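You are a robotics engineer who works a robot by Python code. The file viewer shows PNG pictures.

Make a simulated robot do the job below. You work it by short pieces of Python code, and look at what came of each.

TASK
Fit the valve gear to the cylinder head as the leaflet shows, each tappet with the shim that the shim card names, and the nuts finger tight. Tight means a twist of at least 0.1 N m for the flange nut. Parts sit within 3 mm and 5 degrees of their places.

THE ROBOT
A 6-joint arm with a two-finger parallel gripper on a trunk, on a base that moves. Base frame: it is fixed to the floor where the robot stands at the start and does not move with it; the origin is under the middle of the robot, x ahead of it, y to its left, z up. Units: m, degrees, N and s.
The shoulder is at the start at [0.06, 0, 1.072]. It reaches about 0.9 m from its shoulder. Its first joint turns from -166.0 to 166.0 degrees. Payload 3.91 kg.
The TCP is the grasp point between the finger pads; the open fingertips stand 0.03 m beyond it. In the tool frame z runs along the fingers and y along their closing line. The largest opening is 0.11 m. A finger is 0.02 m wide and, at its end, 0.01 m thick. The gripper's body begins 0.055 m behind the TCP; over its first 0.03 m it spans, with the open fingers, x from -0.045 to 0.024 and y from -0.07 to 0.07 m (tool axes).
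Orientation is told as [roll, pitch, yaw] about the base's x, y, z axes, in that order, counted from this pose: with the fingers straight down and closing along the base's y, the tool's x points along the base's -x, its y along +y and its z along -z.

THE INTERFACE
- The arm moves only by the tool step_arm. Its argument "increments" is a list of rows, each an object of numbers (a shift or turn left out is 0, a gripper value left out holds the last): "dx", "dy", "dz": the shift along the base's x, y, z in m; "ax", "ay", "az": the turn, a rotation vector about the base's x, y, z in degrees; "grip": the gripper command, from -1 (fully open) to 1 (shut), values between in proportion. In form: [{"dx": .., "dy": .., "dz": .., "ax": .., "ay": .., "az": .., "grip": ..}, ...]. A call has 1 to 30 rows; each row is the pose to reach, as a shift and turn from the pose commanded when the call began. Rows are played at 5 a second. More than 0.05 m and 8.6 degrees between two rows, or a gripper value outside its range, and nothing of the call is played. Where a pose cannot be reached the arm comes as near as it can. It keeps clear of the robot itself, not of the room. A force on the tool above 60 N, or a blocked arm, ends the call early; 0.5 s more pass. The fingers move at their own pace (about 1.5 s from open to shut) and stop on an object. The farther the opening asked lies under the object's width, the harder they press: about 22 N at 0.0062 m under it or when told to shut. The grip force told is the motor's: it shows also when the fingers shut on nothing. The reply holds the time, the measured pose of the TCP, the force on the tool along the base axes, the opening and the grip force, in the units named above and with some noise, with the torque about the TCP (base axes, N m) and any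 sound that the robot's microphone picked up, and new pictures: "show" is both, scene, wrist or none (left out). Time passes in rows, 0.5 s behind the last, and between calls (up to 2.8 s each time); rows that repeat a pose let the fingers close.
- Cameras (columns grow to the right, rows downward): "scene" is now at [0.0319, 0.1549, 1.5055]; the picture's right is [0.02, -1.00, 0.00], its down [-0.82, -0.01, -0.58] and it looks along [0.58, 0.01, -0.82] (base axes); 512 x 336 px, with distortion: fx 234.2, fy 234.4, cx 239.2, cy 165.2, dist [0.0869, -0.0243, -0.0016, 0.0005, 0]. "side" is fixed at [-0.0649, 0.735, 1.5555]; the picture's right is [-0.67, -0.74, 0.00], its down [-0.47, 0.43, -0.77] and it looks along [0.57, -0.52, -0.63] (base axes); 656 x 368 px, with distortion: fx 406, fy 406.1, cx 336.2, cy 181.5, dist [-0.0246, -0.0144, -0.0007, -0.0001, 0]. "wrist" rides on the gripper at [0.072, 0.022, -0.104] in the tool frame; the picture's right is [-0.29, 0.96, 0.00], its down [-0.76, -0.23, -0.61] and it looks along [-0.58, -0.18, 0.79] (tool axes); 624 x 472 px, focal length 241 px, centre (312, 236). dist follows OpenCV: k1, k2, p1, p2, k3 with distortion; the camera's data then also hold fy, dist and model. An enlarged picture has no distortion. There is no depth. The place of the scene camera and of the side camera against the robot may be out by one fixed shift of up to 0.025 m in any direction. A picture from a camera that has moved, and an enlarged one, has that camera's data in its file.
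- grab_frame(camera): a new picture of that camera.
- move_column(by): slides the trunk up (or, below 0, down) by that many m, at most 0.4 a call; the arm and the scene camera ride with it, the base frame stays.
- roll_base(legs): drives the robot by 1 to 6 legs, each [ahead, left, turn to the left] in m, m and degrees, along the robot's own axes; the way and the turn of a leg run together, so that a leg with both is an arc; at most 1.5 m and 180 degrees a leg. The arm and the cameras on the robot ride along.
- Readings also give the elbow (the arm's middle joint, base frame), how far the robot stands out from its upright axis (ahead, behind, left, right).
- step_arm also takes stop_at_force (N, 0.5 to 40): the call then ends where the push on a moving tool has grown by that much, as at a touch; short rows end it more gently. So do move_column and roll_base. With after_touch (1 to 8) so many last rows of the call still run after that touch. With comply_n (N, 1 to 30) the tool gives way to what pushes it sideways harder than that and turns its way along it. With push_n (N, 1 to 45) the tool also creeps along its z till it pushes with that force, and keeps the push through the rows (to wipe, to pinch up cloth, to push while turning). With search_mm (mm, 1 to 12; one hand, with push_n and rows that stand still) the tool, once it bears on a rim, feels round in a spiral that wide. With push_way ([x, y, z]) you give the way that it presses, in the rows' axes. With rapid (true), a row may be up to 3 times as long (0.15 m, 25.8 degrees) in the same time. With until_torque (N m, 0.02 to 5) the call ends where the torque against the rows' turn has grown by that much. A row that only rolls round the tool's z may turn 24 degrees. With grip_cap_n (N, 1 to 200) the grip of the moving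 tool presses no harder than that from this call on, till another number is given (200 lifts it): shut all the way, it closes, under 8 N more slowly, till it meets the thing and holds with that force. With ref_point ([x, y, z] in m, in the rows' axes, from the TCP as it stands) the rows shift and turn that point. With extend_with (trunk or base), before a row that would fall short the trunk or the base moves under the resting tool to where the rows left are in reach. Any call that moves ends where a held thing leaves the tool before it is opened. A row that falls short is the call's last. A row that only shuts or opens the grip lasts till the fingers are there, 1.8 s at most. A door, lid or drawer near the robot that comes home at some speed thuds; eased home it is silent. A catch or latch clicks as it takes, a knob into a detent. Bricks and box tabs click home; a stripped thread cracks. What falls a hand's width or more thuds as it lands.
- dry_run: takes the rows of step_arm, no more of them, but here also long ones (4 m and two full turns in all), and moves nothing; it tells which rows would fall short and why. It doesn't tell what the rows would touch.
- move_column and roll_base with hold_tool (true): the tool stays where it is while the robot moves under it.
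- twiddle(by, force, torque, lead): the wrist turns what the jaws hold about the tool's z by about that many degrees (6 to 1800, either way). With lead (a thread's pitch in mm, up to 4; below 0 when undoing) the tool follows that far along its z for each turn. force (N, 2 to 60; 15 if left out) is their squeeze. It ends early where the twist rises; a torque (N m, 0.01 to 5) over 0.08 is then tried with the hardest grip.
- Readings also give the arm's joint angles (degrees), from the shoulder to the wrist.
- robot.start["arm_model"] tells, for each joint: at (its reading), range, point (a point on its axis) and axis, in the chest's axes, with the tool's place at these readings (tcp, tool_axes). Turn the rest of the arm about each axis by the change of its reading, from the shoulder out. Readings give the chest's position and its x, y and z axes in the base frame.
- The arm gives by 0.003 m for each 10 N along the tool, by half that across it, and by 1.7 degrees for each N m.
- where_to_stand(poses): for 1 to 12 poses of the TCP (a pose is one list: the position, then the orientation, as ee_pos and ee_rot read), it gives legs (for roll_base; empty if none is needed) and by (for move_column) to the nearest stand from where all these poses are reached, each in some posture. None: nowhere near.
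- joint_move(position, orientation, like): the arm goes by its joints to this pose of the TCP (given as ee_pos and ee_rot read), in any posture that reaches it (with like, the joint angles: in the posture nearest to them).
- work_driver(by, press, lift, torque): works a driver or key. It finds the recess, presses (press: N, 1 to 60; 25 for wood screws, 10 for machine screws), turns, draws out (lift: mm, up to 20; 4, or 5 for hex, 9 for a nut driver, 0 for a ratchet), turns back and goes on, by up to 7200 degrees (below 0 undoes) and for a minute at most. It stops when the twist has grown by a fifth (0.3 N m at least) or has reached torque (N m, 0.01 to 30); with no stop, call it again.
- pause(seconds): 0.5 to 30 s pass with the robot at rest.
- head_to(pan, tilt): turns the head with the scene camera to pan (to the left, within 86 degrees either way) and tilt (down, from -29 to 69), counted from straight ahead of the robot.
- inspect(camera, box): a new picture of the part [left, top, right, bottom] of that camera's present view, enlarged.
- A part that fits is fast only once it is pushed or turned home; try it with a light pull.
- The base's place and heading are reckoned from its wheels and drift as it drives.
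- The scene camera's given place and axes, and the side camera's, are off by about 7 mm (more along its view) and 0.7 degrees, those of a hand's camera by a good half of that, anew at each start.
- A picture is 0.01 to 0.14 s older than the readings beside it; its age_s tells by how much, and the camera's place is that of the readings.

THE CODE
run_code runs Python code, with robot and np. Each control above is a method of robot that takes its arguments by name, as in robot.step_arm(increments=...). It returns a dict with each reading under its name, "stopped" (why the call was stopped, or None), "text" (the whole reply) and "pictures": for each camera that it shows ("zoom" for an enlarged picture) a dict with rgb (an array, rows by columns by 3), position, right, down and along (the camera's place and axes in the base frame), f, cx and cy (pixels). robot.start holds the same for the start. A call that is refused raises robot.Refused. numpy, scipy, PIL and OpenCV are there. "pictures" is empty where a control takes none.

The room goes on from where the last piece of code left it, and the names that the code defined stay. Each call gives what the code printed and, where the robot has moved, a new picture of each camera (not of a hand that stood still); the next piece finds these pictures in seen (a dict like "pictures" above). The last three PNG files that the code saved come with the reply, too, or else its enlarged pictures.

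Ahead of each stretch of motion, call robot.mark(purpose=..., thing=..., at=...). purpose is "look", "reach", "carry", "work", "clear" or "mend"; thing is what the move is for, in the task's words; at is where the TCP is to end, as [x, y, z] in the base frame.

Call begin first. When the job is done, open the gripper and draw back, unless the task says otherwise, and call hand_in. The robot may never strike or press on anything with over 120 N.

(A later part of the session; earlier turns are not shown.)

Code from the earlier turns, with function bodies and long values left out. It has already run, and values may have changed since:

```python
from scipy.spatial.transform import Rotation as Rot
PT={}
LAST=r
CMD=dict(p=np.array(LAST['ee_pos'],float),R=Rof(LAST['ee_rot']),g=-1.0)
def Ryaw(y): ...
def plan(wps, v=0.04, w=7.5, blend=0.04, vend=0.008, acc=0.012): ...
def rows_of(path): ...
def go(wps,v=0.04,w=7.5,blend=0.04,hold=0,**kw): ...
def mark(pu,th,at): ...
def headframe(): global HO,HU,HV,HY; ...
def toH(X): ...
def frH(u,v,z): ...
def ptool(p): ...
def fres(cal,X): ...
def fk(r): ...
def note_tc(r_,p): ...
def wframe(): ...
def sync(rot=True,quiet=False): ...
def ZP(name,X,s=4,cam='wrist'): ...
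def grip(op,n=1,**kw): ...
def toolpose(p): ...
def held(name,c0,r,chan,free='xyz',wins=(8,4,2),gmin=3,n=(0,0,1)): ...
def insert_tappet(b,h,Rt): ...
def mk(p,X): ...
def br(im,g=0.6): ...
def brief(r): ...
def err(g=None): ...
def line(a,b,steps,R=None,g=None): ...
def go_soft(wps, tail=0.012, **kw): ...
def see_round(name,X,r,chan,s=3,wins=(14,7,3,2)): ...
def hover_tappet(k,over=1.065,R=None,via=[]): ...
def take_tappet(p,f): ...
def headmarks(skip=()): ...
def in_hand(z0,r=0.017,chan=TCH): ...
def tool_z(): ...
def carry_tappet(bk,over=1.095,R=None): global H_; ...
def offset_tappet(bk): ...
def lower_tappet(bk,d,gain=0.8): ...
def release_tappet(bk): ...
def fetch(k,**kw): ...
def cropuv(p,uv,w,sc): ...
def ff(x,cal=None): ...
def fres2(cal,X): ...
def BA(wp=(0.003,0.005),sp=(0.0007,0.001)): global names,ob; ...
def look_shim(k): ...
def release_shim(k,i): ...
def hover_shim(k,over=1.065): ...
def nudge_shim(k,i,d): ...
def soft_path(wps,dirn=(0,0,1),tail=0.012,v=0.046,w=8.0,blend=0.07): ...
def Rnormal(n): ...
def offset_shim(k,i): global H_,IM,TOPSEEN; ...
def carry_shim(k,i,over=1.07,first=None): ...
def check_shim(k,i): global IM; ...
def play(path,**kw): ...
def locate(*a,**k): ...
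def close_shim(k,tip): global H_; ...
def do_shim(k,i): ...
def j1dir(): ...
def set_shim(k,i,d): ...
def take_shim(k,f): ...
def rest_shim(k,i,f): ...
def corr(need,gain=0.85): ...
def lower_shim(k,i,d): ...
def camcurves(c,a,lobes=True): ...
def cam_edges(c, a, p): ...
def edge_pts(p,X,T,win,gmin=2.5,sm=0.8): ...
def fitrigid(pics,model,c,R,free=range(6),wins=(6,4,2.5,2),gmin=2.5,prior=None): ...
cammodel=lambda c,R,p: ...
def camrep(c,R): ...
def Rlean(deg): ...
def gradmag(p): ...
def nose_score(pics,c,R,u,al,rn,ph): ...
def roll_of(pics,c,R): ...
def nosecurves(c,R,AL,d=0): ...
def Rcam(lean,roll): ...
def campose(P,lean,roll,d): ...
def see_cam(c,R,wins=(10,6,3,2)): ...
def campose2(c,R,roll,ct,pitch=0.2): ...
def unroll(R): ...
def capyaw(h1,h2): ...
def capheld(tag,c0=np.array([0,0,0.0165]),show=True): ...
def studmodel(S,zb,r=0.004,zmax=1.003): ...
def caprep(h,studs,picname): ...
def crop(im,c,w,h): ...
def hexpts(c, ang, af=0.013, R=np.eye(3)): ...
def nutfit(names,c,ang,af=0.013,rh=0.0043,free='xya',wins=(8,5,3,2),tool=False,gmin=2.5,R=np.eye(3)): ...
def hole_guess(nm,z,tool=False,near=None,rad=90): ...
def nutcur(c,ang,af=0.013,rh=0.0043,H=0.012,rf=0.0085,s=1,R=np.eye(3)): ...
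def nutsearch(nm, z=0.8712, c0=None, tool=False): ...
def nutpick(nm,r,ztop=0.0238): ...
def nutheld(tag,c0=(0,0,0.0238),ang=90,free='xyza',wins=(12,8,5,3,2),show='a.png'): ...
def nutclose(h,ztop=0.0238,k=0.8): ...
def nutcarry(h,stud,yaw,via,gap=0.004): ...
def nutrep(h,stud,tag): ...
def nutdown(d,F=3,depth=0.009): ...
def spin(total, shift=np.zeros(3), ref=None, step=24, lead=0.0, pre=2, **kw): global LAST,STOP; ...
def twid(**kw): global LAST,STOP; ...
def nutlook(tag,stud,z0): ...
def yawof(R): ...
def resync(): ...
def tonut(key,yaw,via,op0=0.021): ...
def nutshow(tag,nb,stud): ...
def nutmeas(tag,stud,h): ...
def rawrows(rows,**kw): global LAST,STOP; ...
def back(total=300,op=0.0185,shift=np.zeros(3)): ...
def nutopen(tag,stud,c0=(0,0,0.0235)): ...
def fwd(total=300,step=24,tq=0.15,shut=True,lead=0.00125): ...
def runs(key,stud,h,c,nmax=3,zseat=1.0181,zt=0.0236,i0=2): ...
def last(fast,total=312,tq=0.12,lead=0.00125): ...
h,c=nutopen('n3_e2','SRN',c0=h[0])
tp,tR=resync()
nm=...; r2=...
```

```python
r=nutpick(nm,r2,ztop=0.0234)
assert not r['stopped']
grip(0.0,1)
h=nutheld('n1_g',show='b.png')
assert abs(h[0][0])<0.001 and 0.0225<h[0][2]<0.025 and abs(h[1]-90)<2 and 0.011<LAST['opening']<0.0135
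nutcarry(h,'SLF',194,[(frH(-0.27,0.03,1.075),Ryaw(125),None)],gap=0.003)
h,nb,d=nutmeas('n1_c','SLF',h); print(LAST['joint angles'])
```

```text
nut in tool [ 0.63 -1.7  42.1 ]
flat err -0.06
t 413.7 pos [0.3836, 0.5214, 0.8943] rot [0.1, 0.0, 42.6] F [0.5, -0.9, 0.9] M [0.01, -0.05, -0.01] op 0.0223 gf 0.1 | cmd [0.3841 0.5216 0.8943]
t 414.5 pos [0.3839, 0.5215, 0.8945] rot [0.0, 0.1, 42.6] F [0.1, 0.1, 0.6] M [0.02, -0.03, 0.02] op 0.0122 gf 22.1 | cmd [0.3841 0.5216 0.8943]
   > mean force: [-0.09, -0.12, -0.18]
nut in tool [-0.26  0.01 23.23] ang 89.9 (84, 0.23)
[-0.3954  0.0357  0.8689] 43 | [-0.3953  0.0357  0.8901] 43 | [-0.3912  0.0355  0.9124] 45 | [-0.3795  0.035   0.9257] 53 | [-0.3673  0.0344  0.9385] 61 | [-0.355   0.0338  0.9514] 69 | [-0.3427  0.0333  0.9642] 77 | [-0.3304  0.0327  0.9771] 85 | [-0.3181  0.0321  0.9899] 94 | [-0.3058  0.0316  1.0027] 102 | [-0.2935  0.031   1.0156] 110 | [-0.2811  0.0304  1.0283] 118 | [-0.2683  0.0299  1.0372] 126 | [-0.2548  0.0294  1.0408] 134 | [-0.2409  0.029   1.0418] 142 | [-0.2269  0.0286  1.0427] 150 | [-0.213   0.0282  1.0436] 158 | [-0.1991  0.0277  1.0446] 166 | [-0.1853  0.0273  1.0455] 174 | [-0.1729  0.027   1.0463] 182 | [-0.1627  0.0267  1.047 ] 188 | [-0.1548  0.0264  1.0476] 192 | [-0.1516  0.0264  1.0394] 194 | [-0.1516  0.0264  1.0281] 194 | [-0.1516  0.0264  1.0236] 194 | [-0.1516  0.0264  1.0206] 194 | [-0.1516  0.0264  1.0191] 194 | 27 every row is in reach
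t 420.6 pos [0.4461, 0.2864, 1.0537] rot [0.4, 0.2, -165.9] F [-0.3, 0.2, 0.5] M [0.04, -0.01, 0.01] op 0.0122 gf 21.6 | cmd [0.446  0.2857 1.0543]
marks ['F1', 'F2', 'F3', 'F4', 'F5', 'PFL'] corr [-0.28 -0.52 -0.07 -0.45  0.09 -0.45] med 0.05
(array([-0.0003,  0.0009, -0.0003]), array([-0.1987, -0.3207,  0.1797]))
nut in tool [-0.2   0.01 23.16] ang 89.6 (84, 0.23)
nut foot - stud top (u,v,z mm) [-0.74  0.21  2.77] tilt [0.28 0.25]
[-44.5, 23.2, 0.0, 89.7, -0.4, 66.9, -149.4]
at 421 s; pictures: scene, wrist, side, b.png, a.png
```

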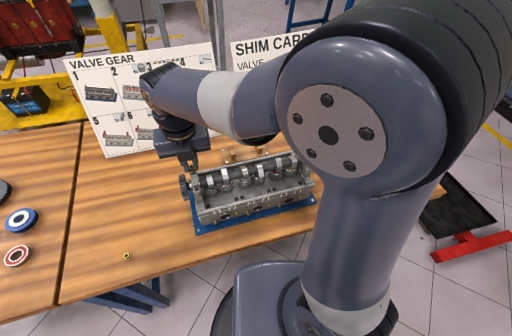

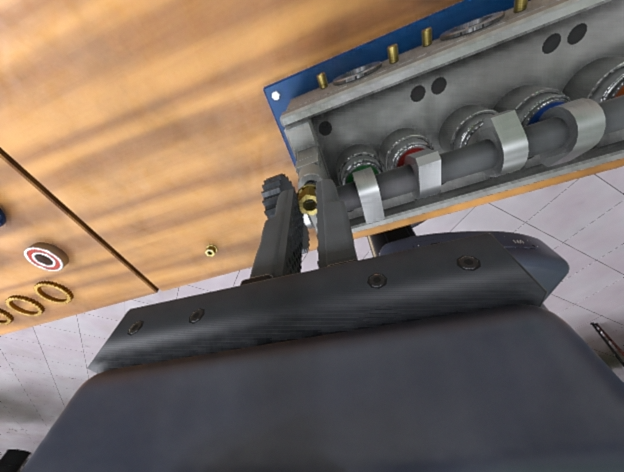

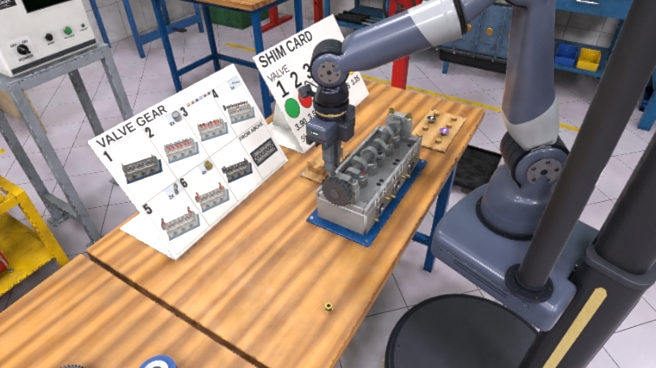

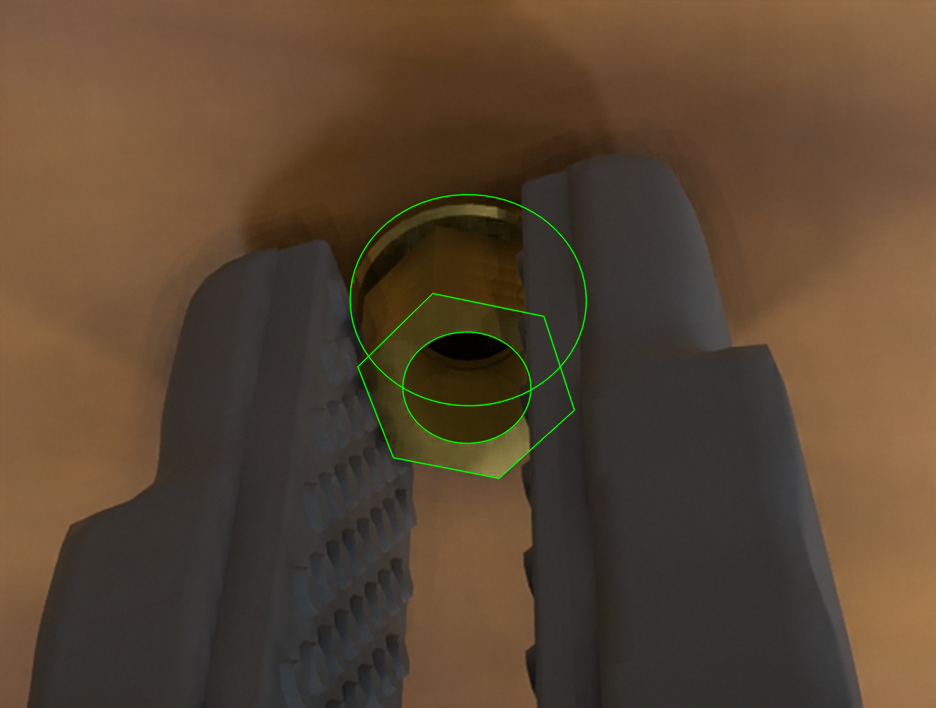

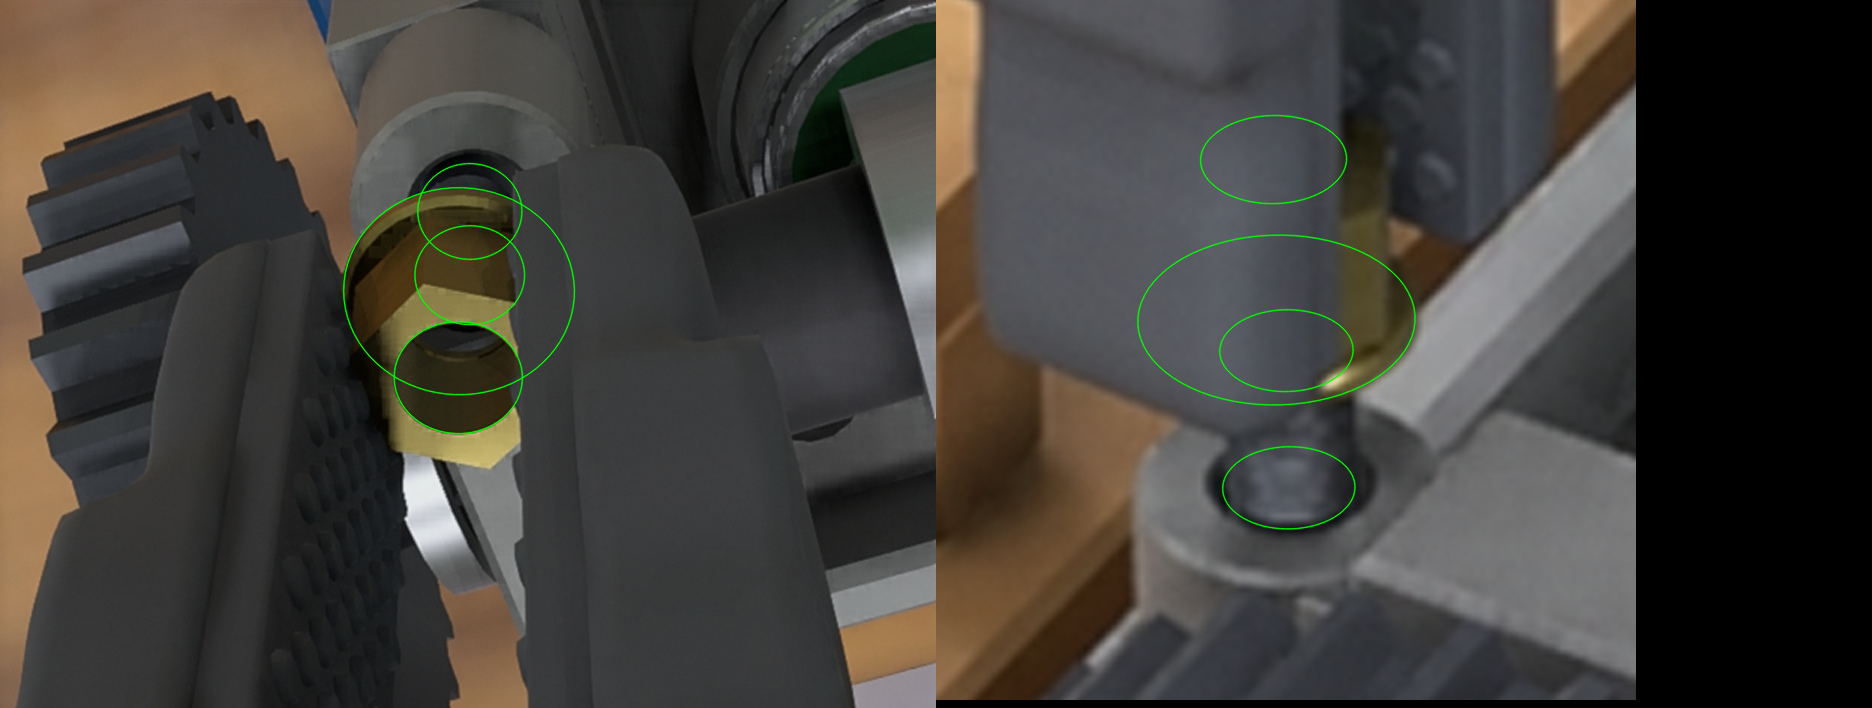

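```python
dd=d.copy(); dd[:2]=(HU*(d@HU)*0.9)[:2]
r=nutdown(dd,F=4,depth=0.0085)
h,nb,d=nutmeas('n1_t','SLF',h)
if d[2]<-0.0003 and np.hypot(*d[:2])<0.0008:
    mark('work','flange nut',CMD['p']-[0,0,0.005])
    r=spin(300,step=23.1,pre=1,push_n=4,until_torque=0.15)
    h,nb,d=nutmeas('n1_u','SLF',h); print(LAST['joint angles'])
```

```text
t 422.7 pos [0.4458, 0.2856, 1.0466] rot [0.3, 0.2, -165.9] F [-1.5, -0.3, -2.0] M [0.05, 0.01, 0.0] op 0.0122 gf 21.5 | cmd [0.4462 0.2851 1.0466]
   > stopped in row 7: the force on the tool changed by as much as was asked; the commanded pose now lies on the row's line, as far along as the tool got
marks ['F1', 'F2', 'F3', 'F4', 'F5', 'PFL'] corr [-0.79 -1.1  -0.03 -1.44  0.06 -0.35] med 0.12
(array([-0.0006,  0.0009, -0.    ]), array([-0.1746, -0.212 ,  0.1579]))
nut in tool [-0.19  0.02 23.49] ang 89.6 (89, 0.25)
nut foot - stud top (u,v,z mm) [-0.22 -0.12 -4.97] tilt [0.23 0.15]
t 426.3 pos [0.4445, 0.2855, 1.0454] rot [0.2, 0.2, -105.8] F [-0.3, 2.8, 2.7] M [0.08, 0.06, 0.01] op 0.0122 gf 22.5 | cmd [0.4462 0.2851 1.0454]
marks ['F1', 'F2', 'F3', 'PFL'] corr [-0.09 -0.12 -0.22 -0.11 -0.   -0.46] med 0.14
(array([-0.0008,  0.0009,  0.    ]), array([ 0.2169, -0.1582,  0.3014]))
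nut in tool [-0.12  0.   23.34] ang 90.2 (82, 0.24)
nut foot - stud top (u,v,z mm) [-0.45 -0.2  -5.98] tilt [-0.16  0.21]
[-44.3, 23.7, 0.0, 90.8, 0.0, 65.2, 150.1]
at 426 s; pictures: scene, wrist, side, a.png
```

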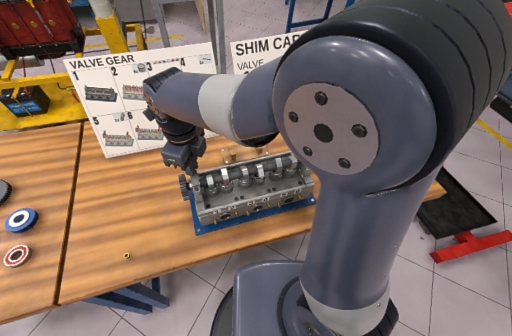

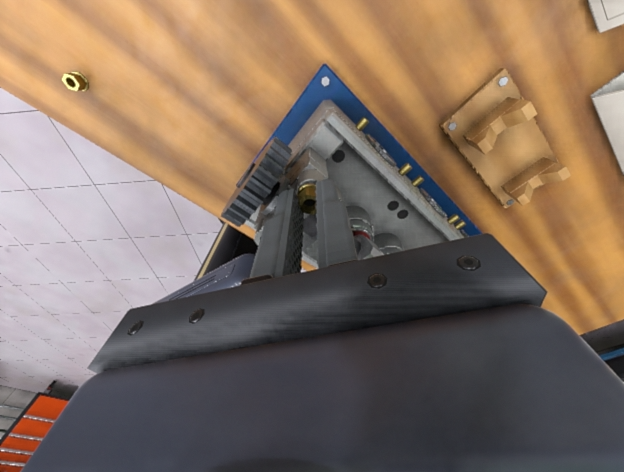

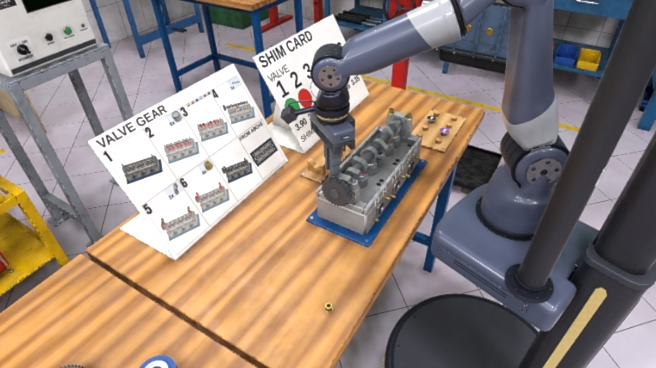

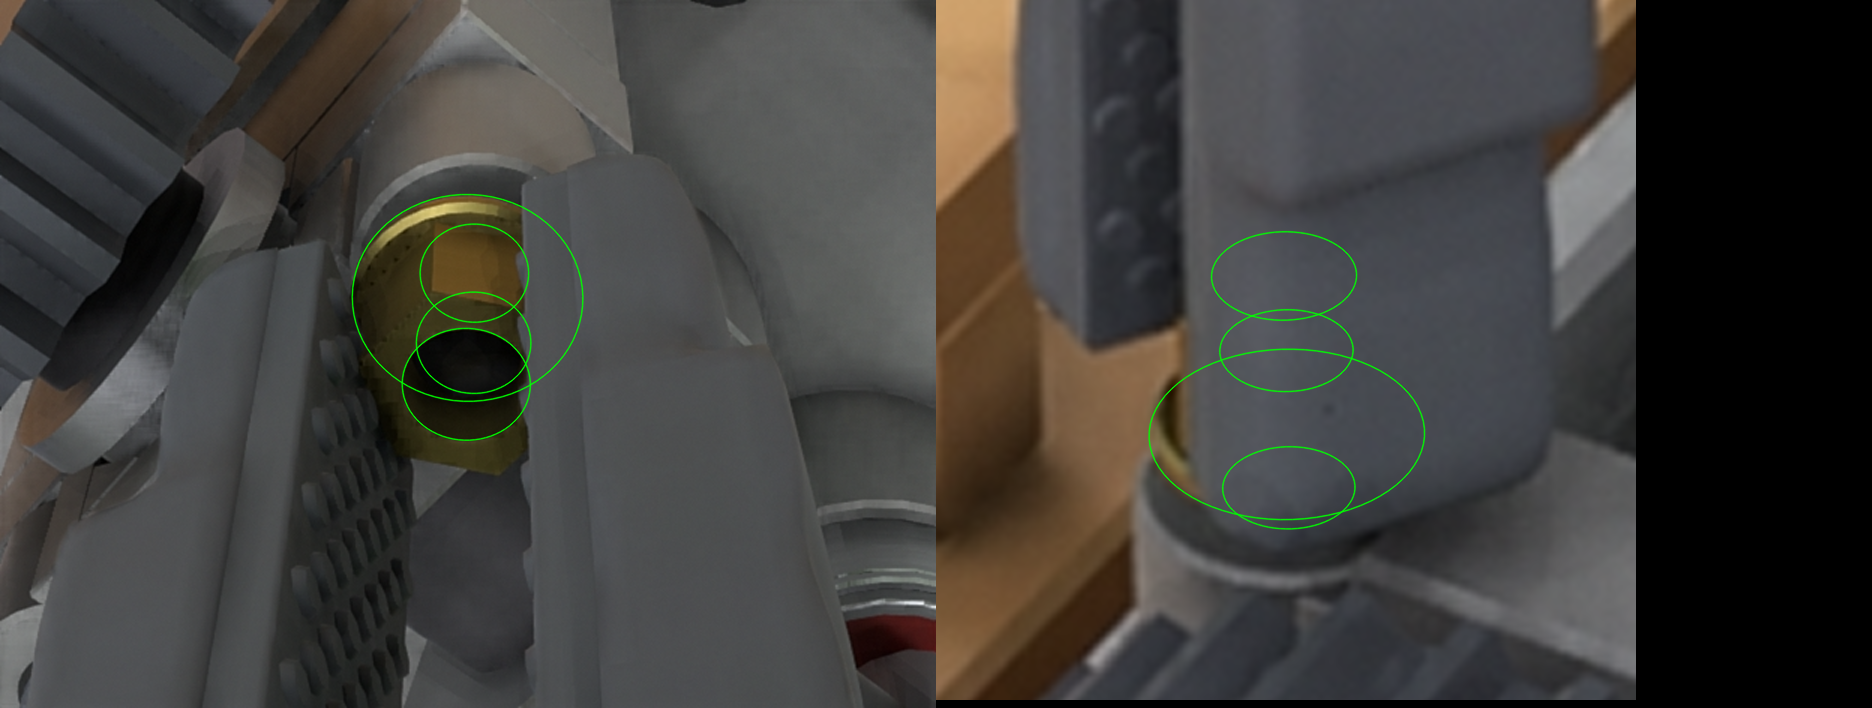

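```python
mark('work','flange nut',CMD['p']-[0,0,0.004])
back(300,op=0.018,shift=np.array([0,0,0.0016]))
h,c=nutopen('n1_o1','SLF')
```

```text
t 429.8 pos [0.4462, 0.2849, 1.0442] rot [-0.1, -0.1, -165.8] F [0.3, 0.7, 0.0] M [0.0, -0.01, 0.03] op 0.0182 gf 0.1 | cmd [0.4462 0.2851 1.047 ]
marks ['F1', 'F2', 'F3', 'F4', 'F5', 'PFL'] corr [-0.54 -1.56 -0.92 -0.29  0.11 -0.25] med 0.08
nut in tool [-0.69 -0.6  23.17] ang 90.0 (108, 0.01)
nut top z 1.0220 off stud [-0.26 -0.17] tool z 1.0452 tilt [-0.05 -0.06]
at 430 s; pictures: scene, wrist, side, a.png
```

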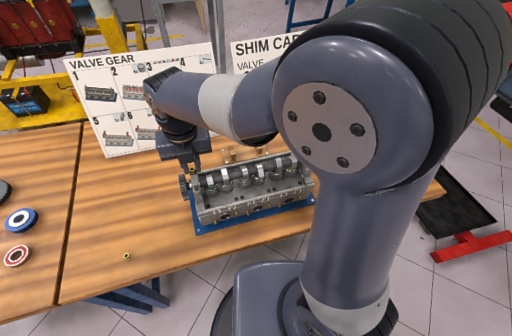

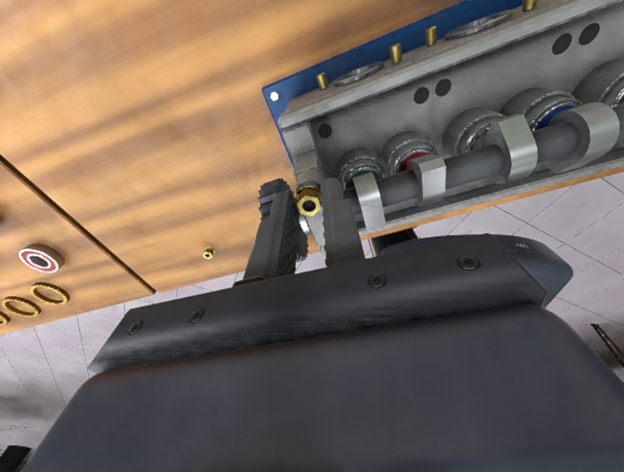

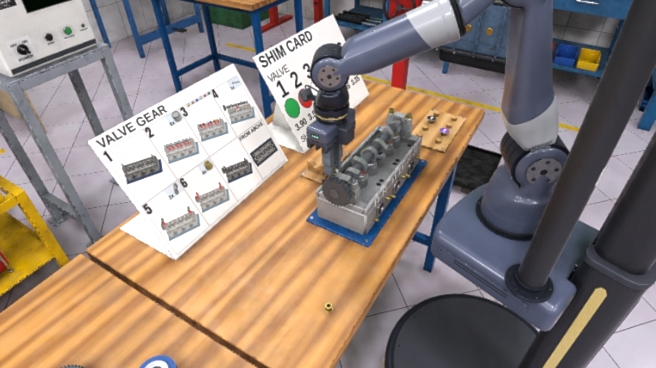

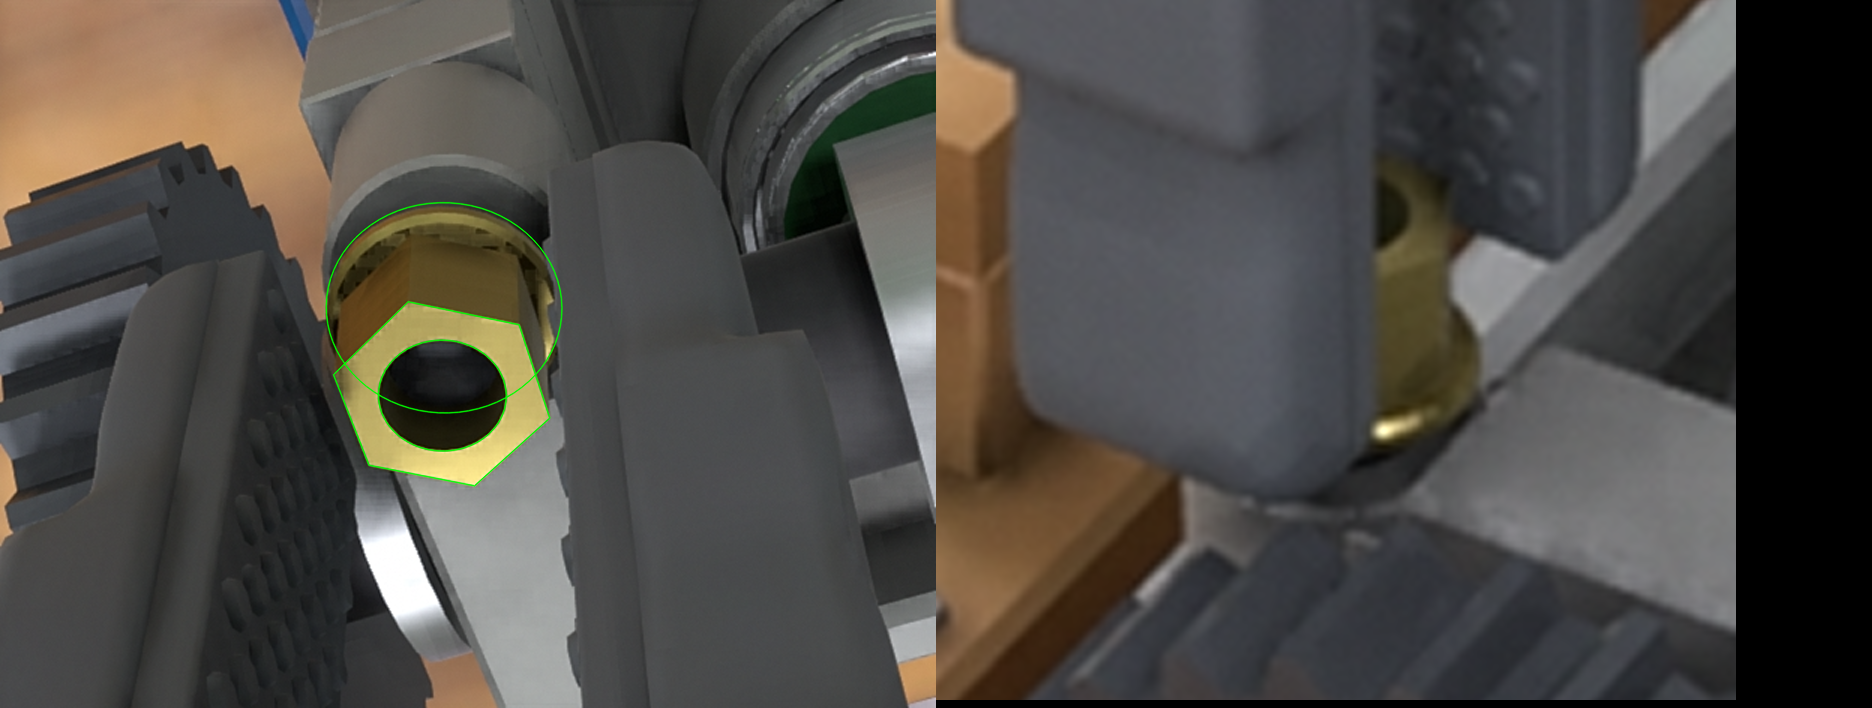

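```python
def runs(key,stud,h,c,nmax=3,zseat=1.0179,zt=0.0236,i0=2):
    for i in range(nmax):
        left=(c[2]-zseat)/0.00125*360; print('== left about',round(left))
        if left<380: break
        e=CMD['R']@(h[0]-[0,0,zt])+HU*0.0002; e*=[0.4,0.4,0.6]; e=np.clip(e,-0.001,0.001)
        r,tot=fwd(300)
        if r['stopped']: break
        back(300,op=0.018,shift=e)
        h,c2=nutopen('%s_o%d'%(key,i+i0),stud,c0=(0,0,zt)); dz=c[2]-c2[2]; c=c2
        if not 0.0004<dz<0.0018 or np.hypot(*h[0][:2])>0.0015: print('check',dz); break
    return h,c
h,c=runs('n1','SLF',h,c)
```

```text
== left about 1184
t 433.3 pos [0.4446, 0.2858, 1.0439] rot [-0.3, 0.2, -106.2] F [-0.4, 5.2, -0.7] M [0.16, 0.02, -0.02] op 0.0122 gf 21.8 | cmd [0.4462 0.2851 1.046 ]
   turned 300
t 437.2 pos [0.4439, 0.2851, 1.045] rot [0.2, -0.2, -165.6] F [-0.3, 0.0, 1.0] M [-0.02, -0.01, 0.01] op 0.0179 gf 0.0 | cmd [0.4459 0.2852 1.0462]
marks ['F1', 'F2', 'F3', 'F4', 'F5', 'PFL'] corr [ 0.41  0.1   1.   -1.19 -0.05  1.89] med 0.19
nut in tool [ 0.31 -0.49 23.77] ang 90.3 (107, 0.24)
nut top z 1.0210 off stud [-0.21 -0.08] tool z 1.0448 tilt [ 0.15 -0.27]
== left about 895
t 440.7 pos [0.4448, 0.2846, 1.0446] rot [-0.1, 0.2, -106.1] F [-1.4, 2.6, -0.6] M [0.09, 0.02, 0.01] op 0.0122 gf 22.0 | cmd [0.4459 0.2852 1.0452]
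   turned 300
t 444.3 pos [0.4458, 0.2848, 1.0441] rot [0.2, 0.2, -165.6] F [0.4, 0.6, -0.4] M [0.0, -0.02, 0.01] op 0.0183 gf 0.1 | cmd [0.446  0.2853 1.0451]
marks ['F1', 'F2', 'F3', 'F4', 'F5', 'PFL'] corr [-0.08  0.31 -0.5  -0.19  0.08  0.32] med 0.17
nut in tool [ 0.32 -0.96 23.29] ang 90.6 (108, 0.22)
nut top z 1.0200 off stud [-0.24 -0.03] tool z 1.0433 tilt [0.07 0.  ]
== left about 597
t 447.8 pos [0.446, 0.2859, 1.0433] rot [-0.1, 0.3, -106.3] F [-2.3, 3.5, 1.9] M [0.04, 0.06, 0.03] op 0.0124 gf 21.8 | cmd [0.446  0.2853 1.044 ]
   turned 300
t 451.4 pos [0.4468, 0.2846, 1.0435] rot [-0.1, -0.2, -166.0] F [0.9, -0.3, -0.5] M [0.02, 0.0, -0.02] op 0.0185 gf 0.1 | cmd [0.446  0.2857 1.0442]
marks ['F1', 'F2', 'F3', 'F4', 'F5', 'PFL'] corr [ 0.75 -0.2  -0.79 -0.99 -0.24 -1.87] med 0.23
nut in tool [-0.22 -0.56 23.76] ang 90.3 (108, 0.2)
nut top z 1.0189 off stud [-0.22 -0.16] tool z 1.0427 tilt [-0.13 -0.15]
at 451 s; pictures: scene, wrist, side, a.png
```

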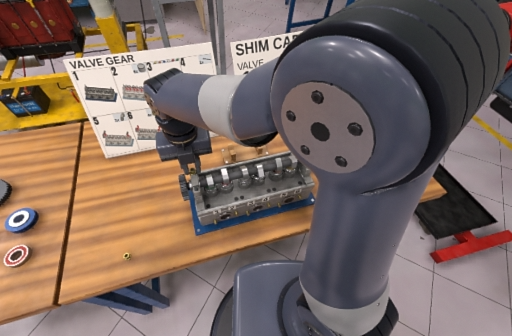

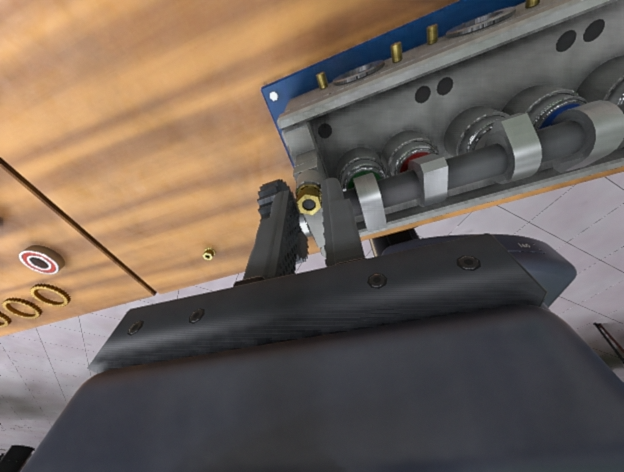

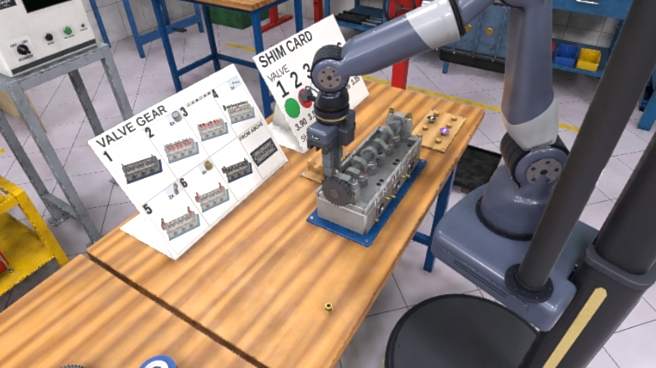

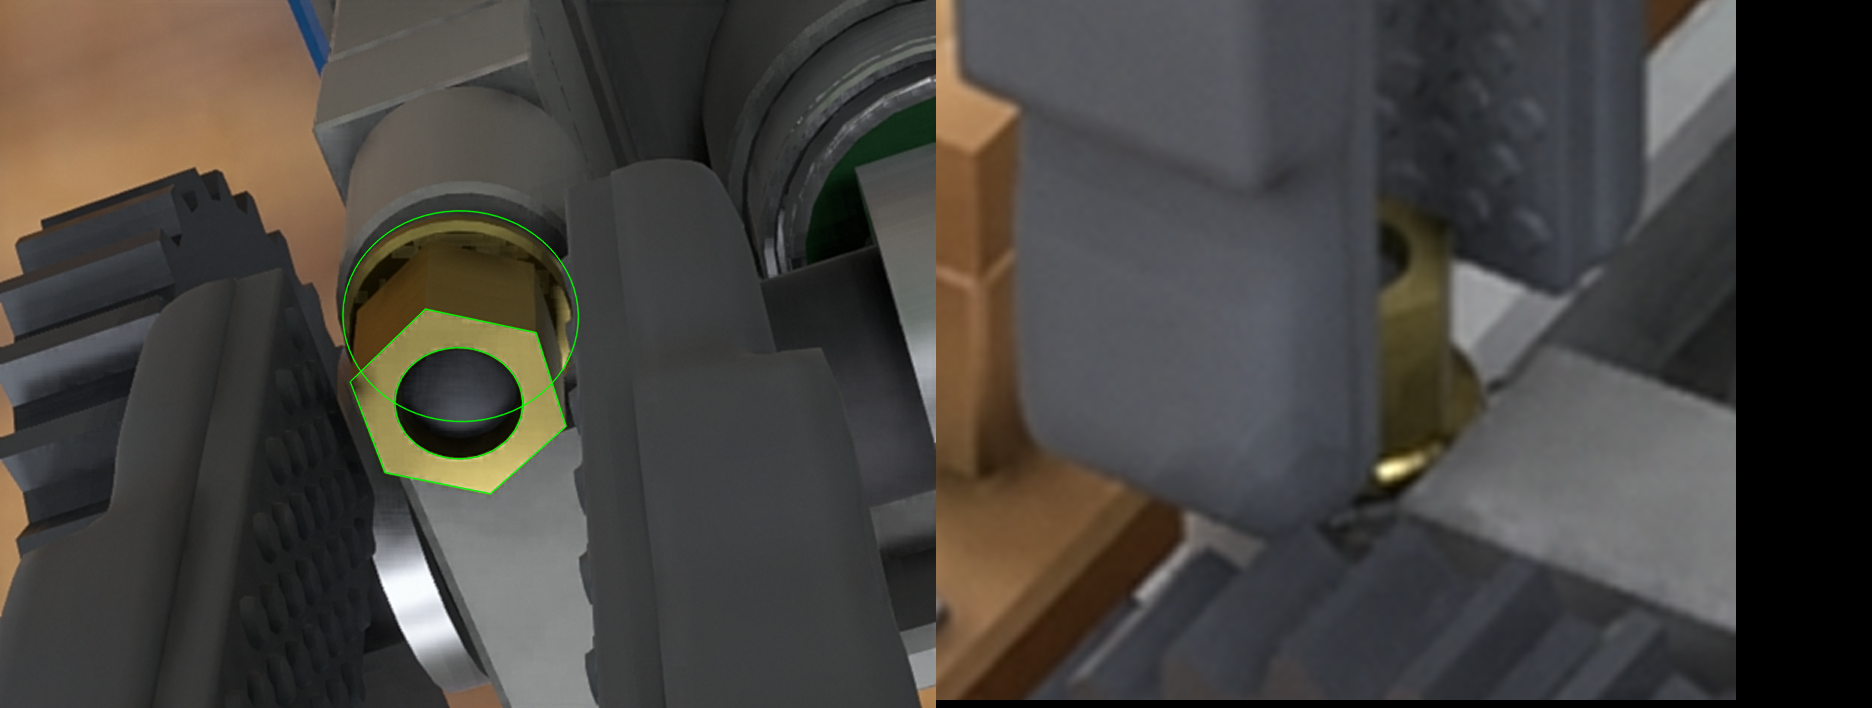

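```python
r,tot=last(168)
if r['stopped'] and tot>180:
    r=spin(7.5,step=1.5,pre=0)
h,c=nutopen('n1_e','SLF')
```

```text
t 456.4 pos [0.4451, 0.286, 1.0428] rot [0.1, 0.2, -52.7] F [-1.8, 0.3, 0.0] M [0.01, 0.05, -0.09] op 0.0122 gf 21.8 | cmd [0.446  0.2857 1.0434]
   > stopped in row 21: the torque grew by the amount asked; the commanded pose is now the measured one
   turned 246.7
t 457.6 pos [0.4452, 0.2859, 1.0428] rot [0.1, 0.2, -59.5] F [-0.1, -1.0, 1.4] M [-0.04, 0.0, 0.17] op 0.0123 gf 22.5 | cmd [0.446  0.2857 1.0434]
marks ['PFL', 'PNL'] corr [ 1.58 -0.4  -0.52 -0.16 -0.23  0.02] med 0.2
nut in tool [-0.11  0.04 23.41] ang 86.6 (89, 0.25)
nut top z 1.0179 off stud [-0.62 -0.07] tool z 1.0413 tilt [-0.37 -0.01]
at 458 s; pictures: scene, wrist, side, a.png
```

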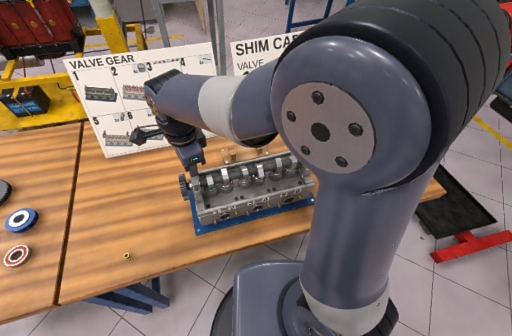

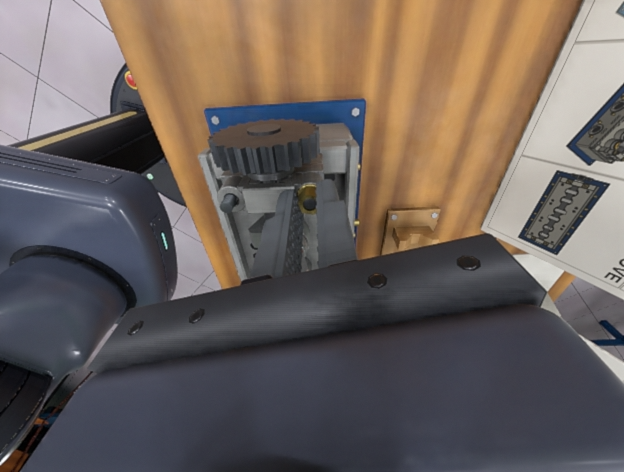

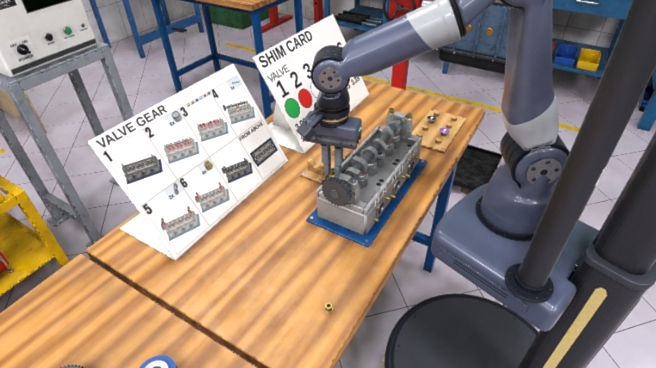

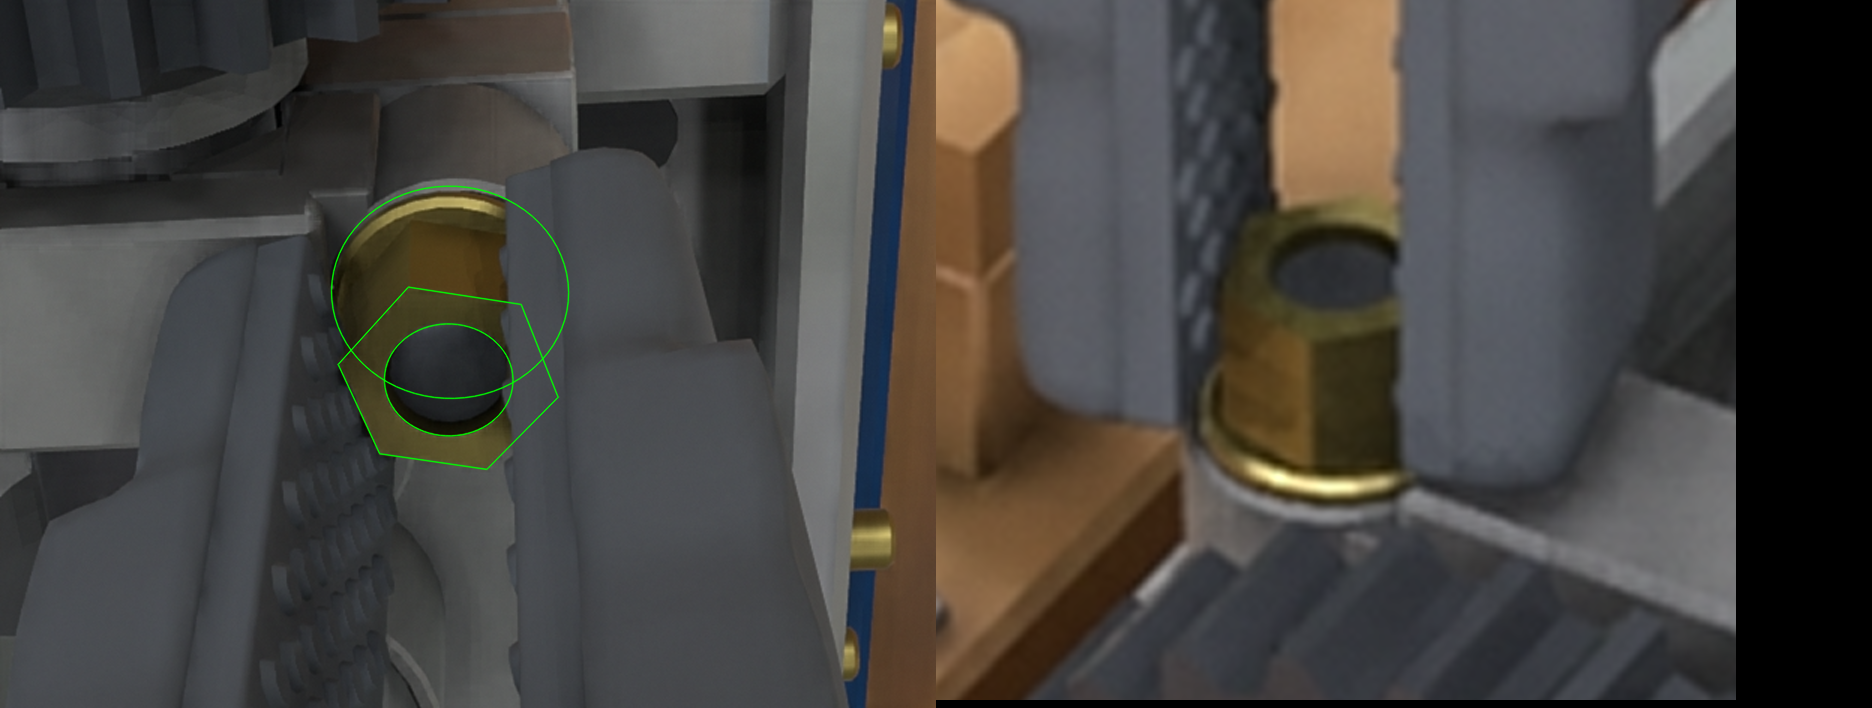

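```python
mark('clear','flange nut',CMD['p']+[0,0,0.035])
grip(0.021)
tp,tR=resync(); CMD['p']=tp; CMD['R']=tR
nm,r2=tonut('nut2',71.4,[(frH(-0.235,-0.02,1.082),Ryaw(0),0.028),(frH(-0.345,-0.078,0.995),Ryaw(71.4),None)])
```

```text
t 458.1 pos [0.4453, 0.2855, 1.0409] rot [0.1, 0.3, -59.9] F [-0.3, 0.6, 0.0] M [-0.01, 0.01, -0.01] op 0.0214 gf 0.0 | cmd [0.446  0.2857 1.0434]
   > mean force: [-0.23, -0.43, 0.52]
marks ['PFL', 'PNL'] corr [-0.23 -0.12 -0.35 -0.02  0.07  0.12] med 0.16
resync [-0.2  0.7 -2.6] 0.3
[-0.152  0.027  1.019] 300 | [-0.153  0.027  1.035] 300 | [-0.156  0.024  1.046] 303 | [-0.165  0.02   1.047] 309 | [-0.175  0.014  1.047] 317 | [-0.186  0.008  1.048] 324 | [-0.197  0.001  1.049] 332 | [-0.208 -0.005  1.05 ] 340 | [-0.219 -0.011  1.051] 348 | [-0.23  -0.017  1.051] 356 | [-0.242 -0.024  1.047] 4 | [-0.254 -0.03   1.037] 12 | [-0.266 -0.036  1.027] 20 | [-0.279 -0.043  1.018] 28 | [-0.291 -0.049  1.008] 36 | [-0.303 -0.056  0.998] 44 | [-0.315 -0.062  0.988] 52 | [-0.327 -0.069  0.979] 60 | [-0.338 -0.074  0.971] 67 | [-0.348 -0.08   0.959] 71 | [-0.36  -0.087  0.938] 71 | [-0.364 -0.089  0.918] 71 | [-0.364 -0.089  0.901] 71 | [-0.364 -0.089  0.889] 71 | [-0.364 -0.089  0.883] 71 | 25 every row is in reach
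t 463.4 pos [0.273, 0.4552, 0.9136] rot [0.1, 0.1, 71.7] F [0.0, -0.9, 0.3] M [0.01, 0.03, -0.02] op 0.0275 gf 0.1 | cmd [0.2742 0.4555 0.913 ]
(array([-0.0014, -0.0014,  0.001 ]), array([0.0261, 0.0416, 0.3259]))
(array([0.2739, 0.4539, 0.8718]), np.float64(41.203460324381204), np.float64(0.013), np.float64(0.00433), (108, 0.05))
at 463 s; pictures: scene, wrist, side, a.png
```

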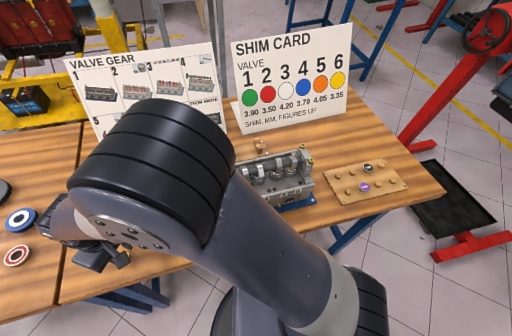

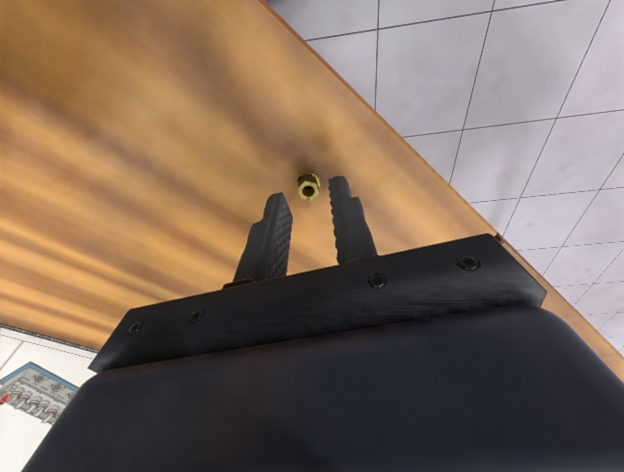

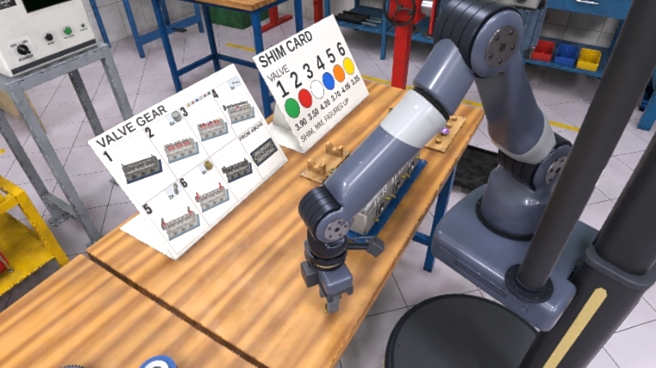

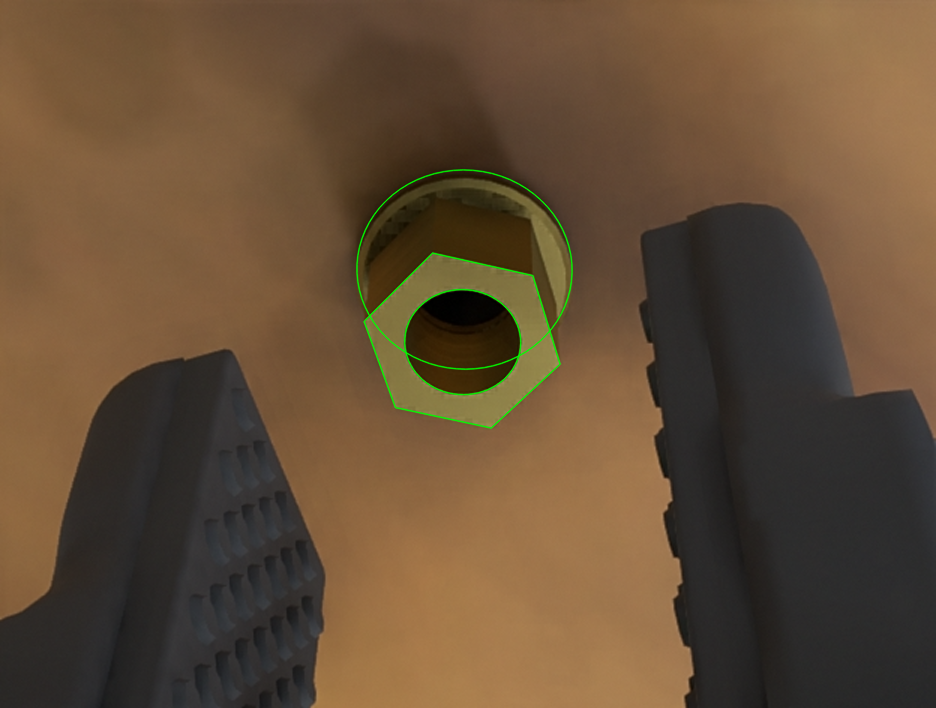

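```python
r=nutpick(nm,r2,ztop=0.0234)
assert not r['stopped']
grip(0.0,1)
h=nutheld('n2_g',show='b.png')
assert abs(h[0][0])<0.001 and 0.0225<h[0][2]<0.025 and abs(h[1]-90)<2 and 0.011<LAST['opening']<0.0135
PT['SLN']=PT['SLN']-HU*0.0002
nutcarry(h,'SLN',198,[(frH(-0.255,-0.058,1.075),Ryaw(145),None)],gap=0.003)
h,nb,d=nutmeas('n2_c','SLN',h); print(LAST['joint angles'])
```

```text
nut in tool [-0.18 -1.16 42.18]
flat err -0.52
t 464.8 pos [0.2744, 0.4557, 0.8953] rot [0.0, 0.1, 71.1] F [0.6, 0.2, -0.6] M [0.02, -0.02, 0.01] op 0.0224 gf 0.2 | cmd [0.2753 0.4553 0.8942]
t 465.6 pos [0.2745, 0.4556, 0.8957] rot [-0.1, 0.1, 71.1] F [0.4, -0.5, -0.2] M [0.04, 0.02, 0.04] op 0.0124 gf 21.7 | cmd [0.2753 0.4553 0.8942]
   > mean force: [-0.15, 0.18, 0.32]
nut in tool [ 0.5   0.03 23.51] ang 90.0 (89, 0.24)
[-0.3628 -0.0881  0.8685] 71 | [-0.3627 -0.0881  0.8897] 71 | [-0.3587 -0.087   0.9126] 74 | [-0.3475 -0.0838  0.9272] 81 | [-0.3357 -0.0805  0.9415] 89 | [-0.3238 -0.0772  0.9558] 98 | [-0.312  -0.0739  0.97  ] 106 | [-0.3002 -0.0705  0.9843] 114 | [-0.2884 -0.0672  0.9986] 122 | [-0.2766 -0.0639  1.0128] 130 | [-0.2648 -0.0606  1.0269] 138 | [-0.2517 -0.0567  1.0368] 146 | [-0.2368 -0.0522  1.0409] 154 | [-0.2211 -0.0473  1.0421] 162 | [-0.2055 -0.0424  1.0433] 170 | [-0.1899 -0.0376  1.0445] 178 | [-0.1759 -0.0333  1.0456] 186 | [-0.1645 -0.0297  1.0465] 191 | [-0.1555 -0.0269  1.0472] 196 | [-0.1519 -0.0258  1.0394] 198 | [-0.1519 -0.0258  1.028 ] 198 | [-0.1519 -0.0258  1.0235] 198 | [-0.1519 -0.0258  1.0206] 198 | [-0.1519 -0.0258  1.019 ] 198 | 24 every row is in reach
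t 470.7 pos [0.3948, 0.2702, 1.0565] rot [0.3, -0.4, -162.1] F [-0.7, 0.3, -0.7] M [0.04, -0.03, -0.02] op 0.0124 gf 22.9 | cmd [0.3952 0.2708 1.0546]
marks ['F1', 'F2', 'F3', 'N1', 'N2', 'N3', 'N4', 'PFL'] corr [ 0.7  -0.31 -0.79 -0.96  0.   -0.03] med 0.16
(array([-0.0009, -0.0006,  0.0015]), array([-0.331 ,  0.2527, -0.0985]))
nut in tool [ 0.64  0.06 23.33] ang 90.3 (88, 0.21)
nut foot - stud top (u,v,z mm) [ 0.47 -1.05  4.66] tilt [ 0.24 -0.34]
[-48.2, 16.6, 0.0, 98.1, -0.1, 65.6, -149.6]
at 471 s; pictures: scene, wrist, side, b.png, a.png
```

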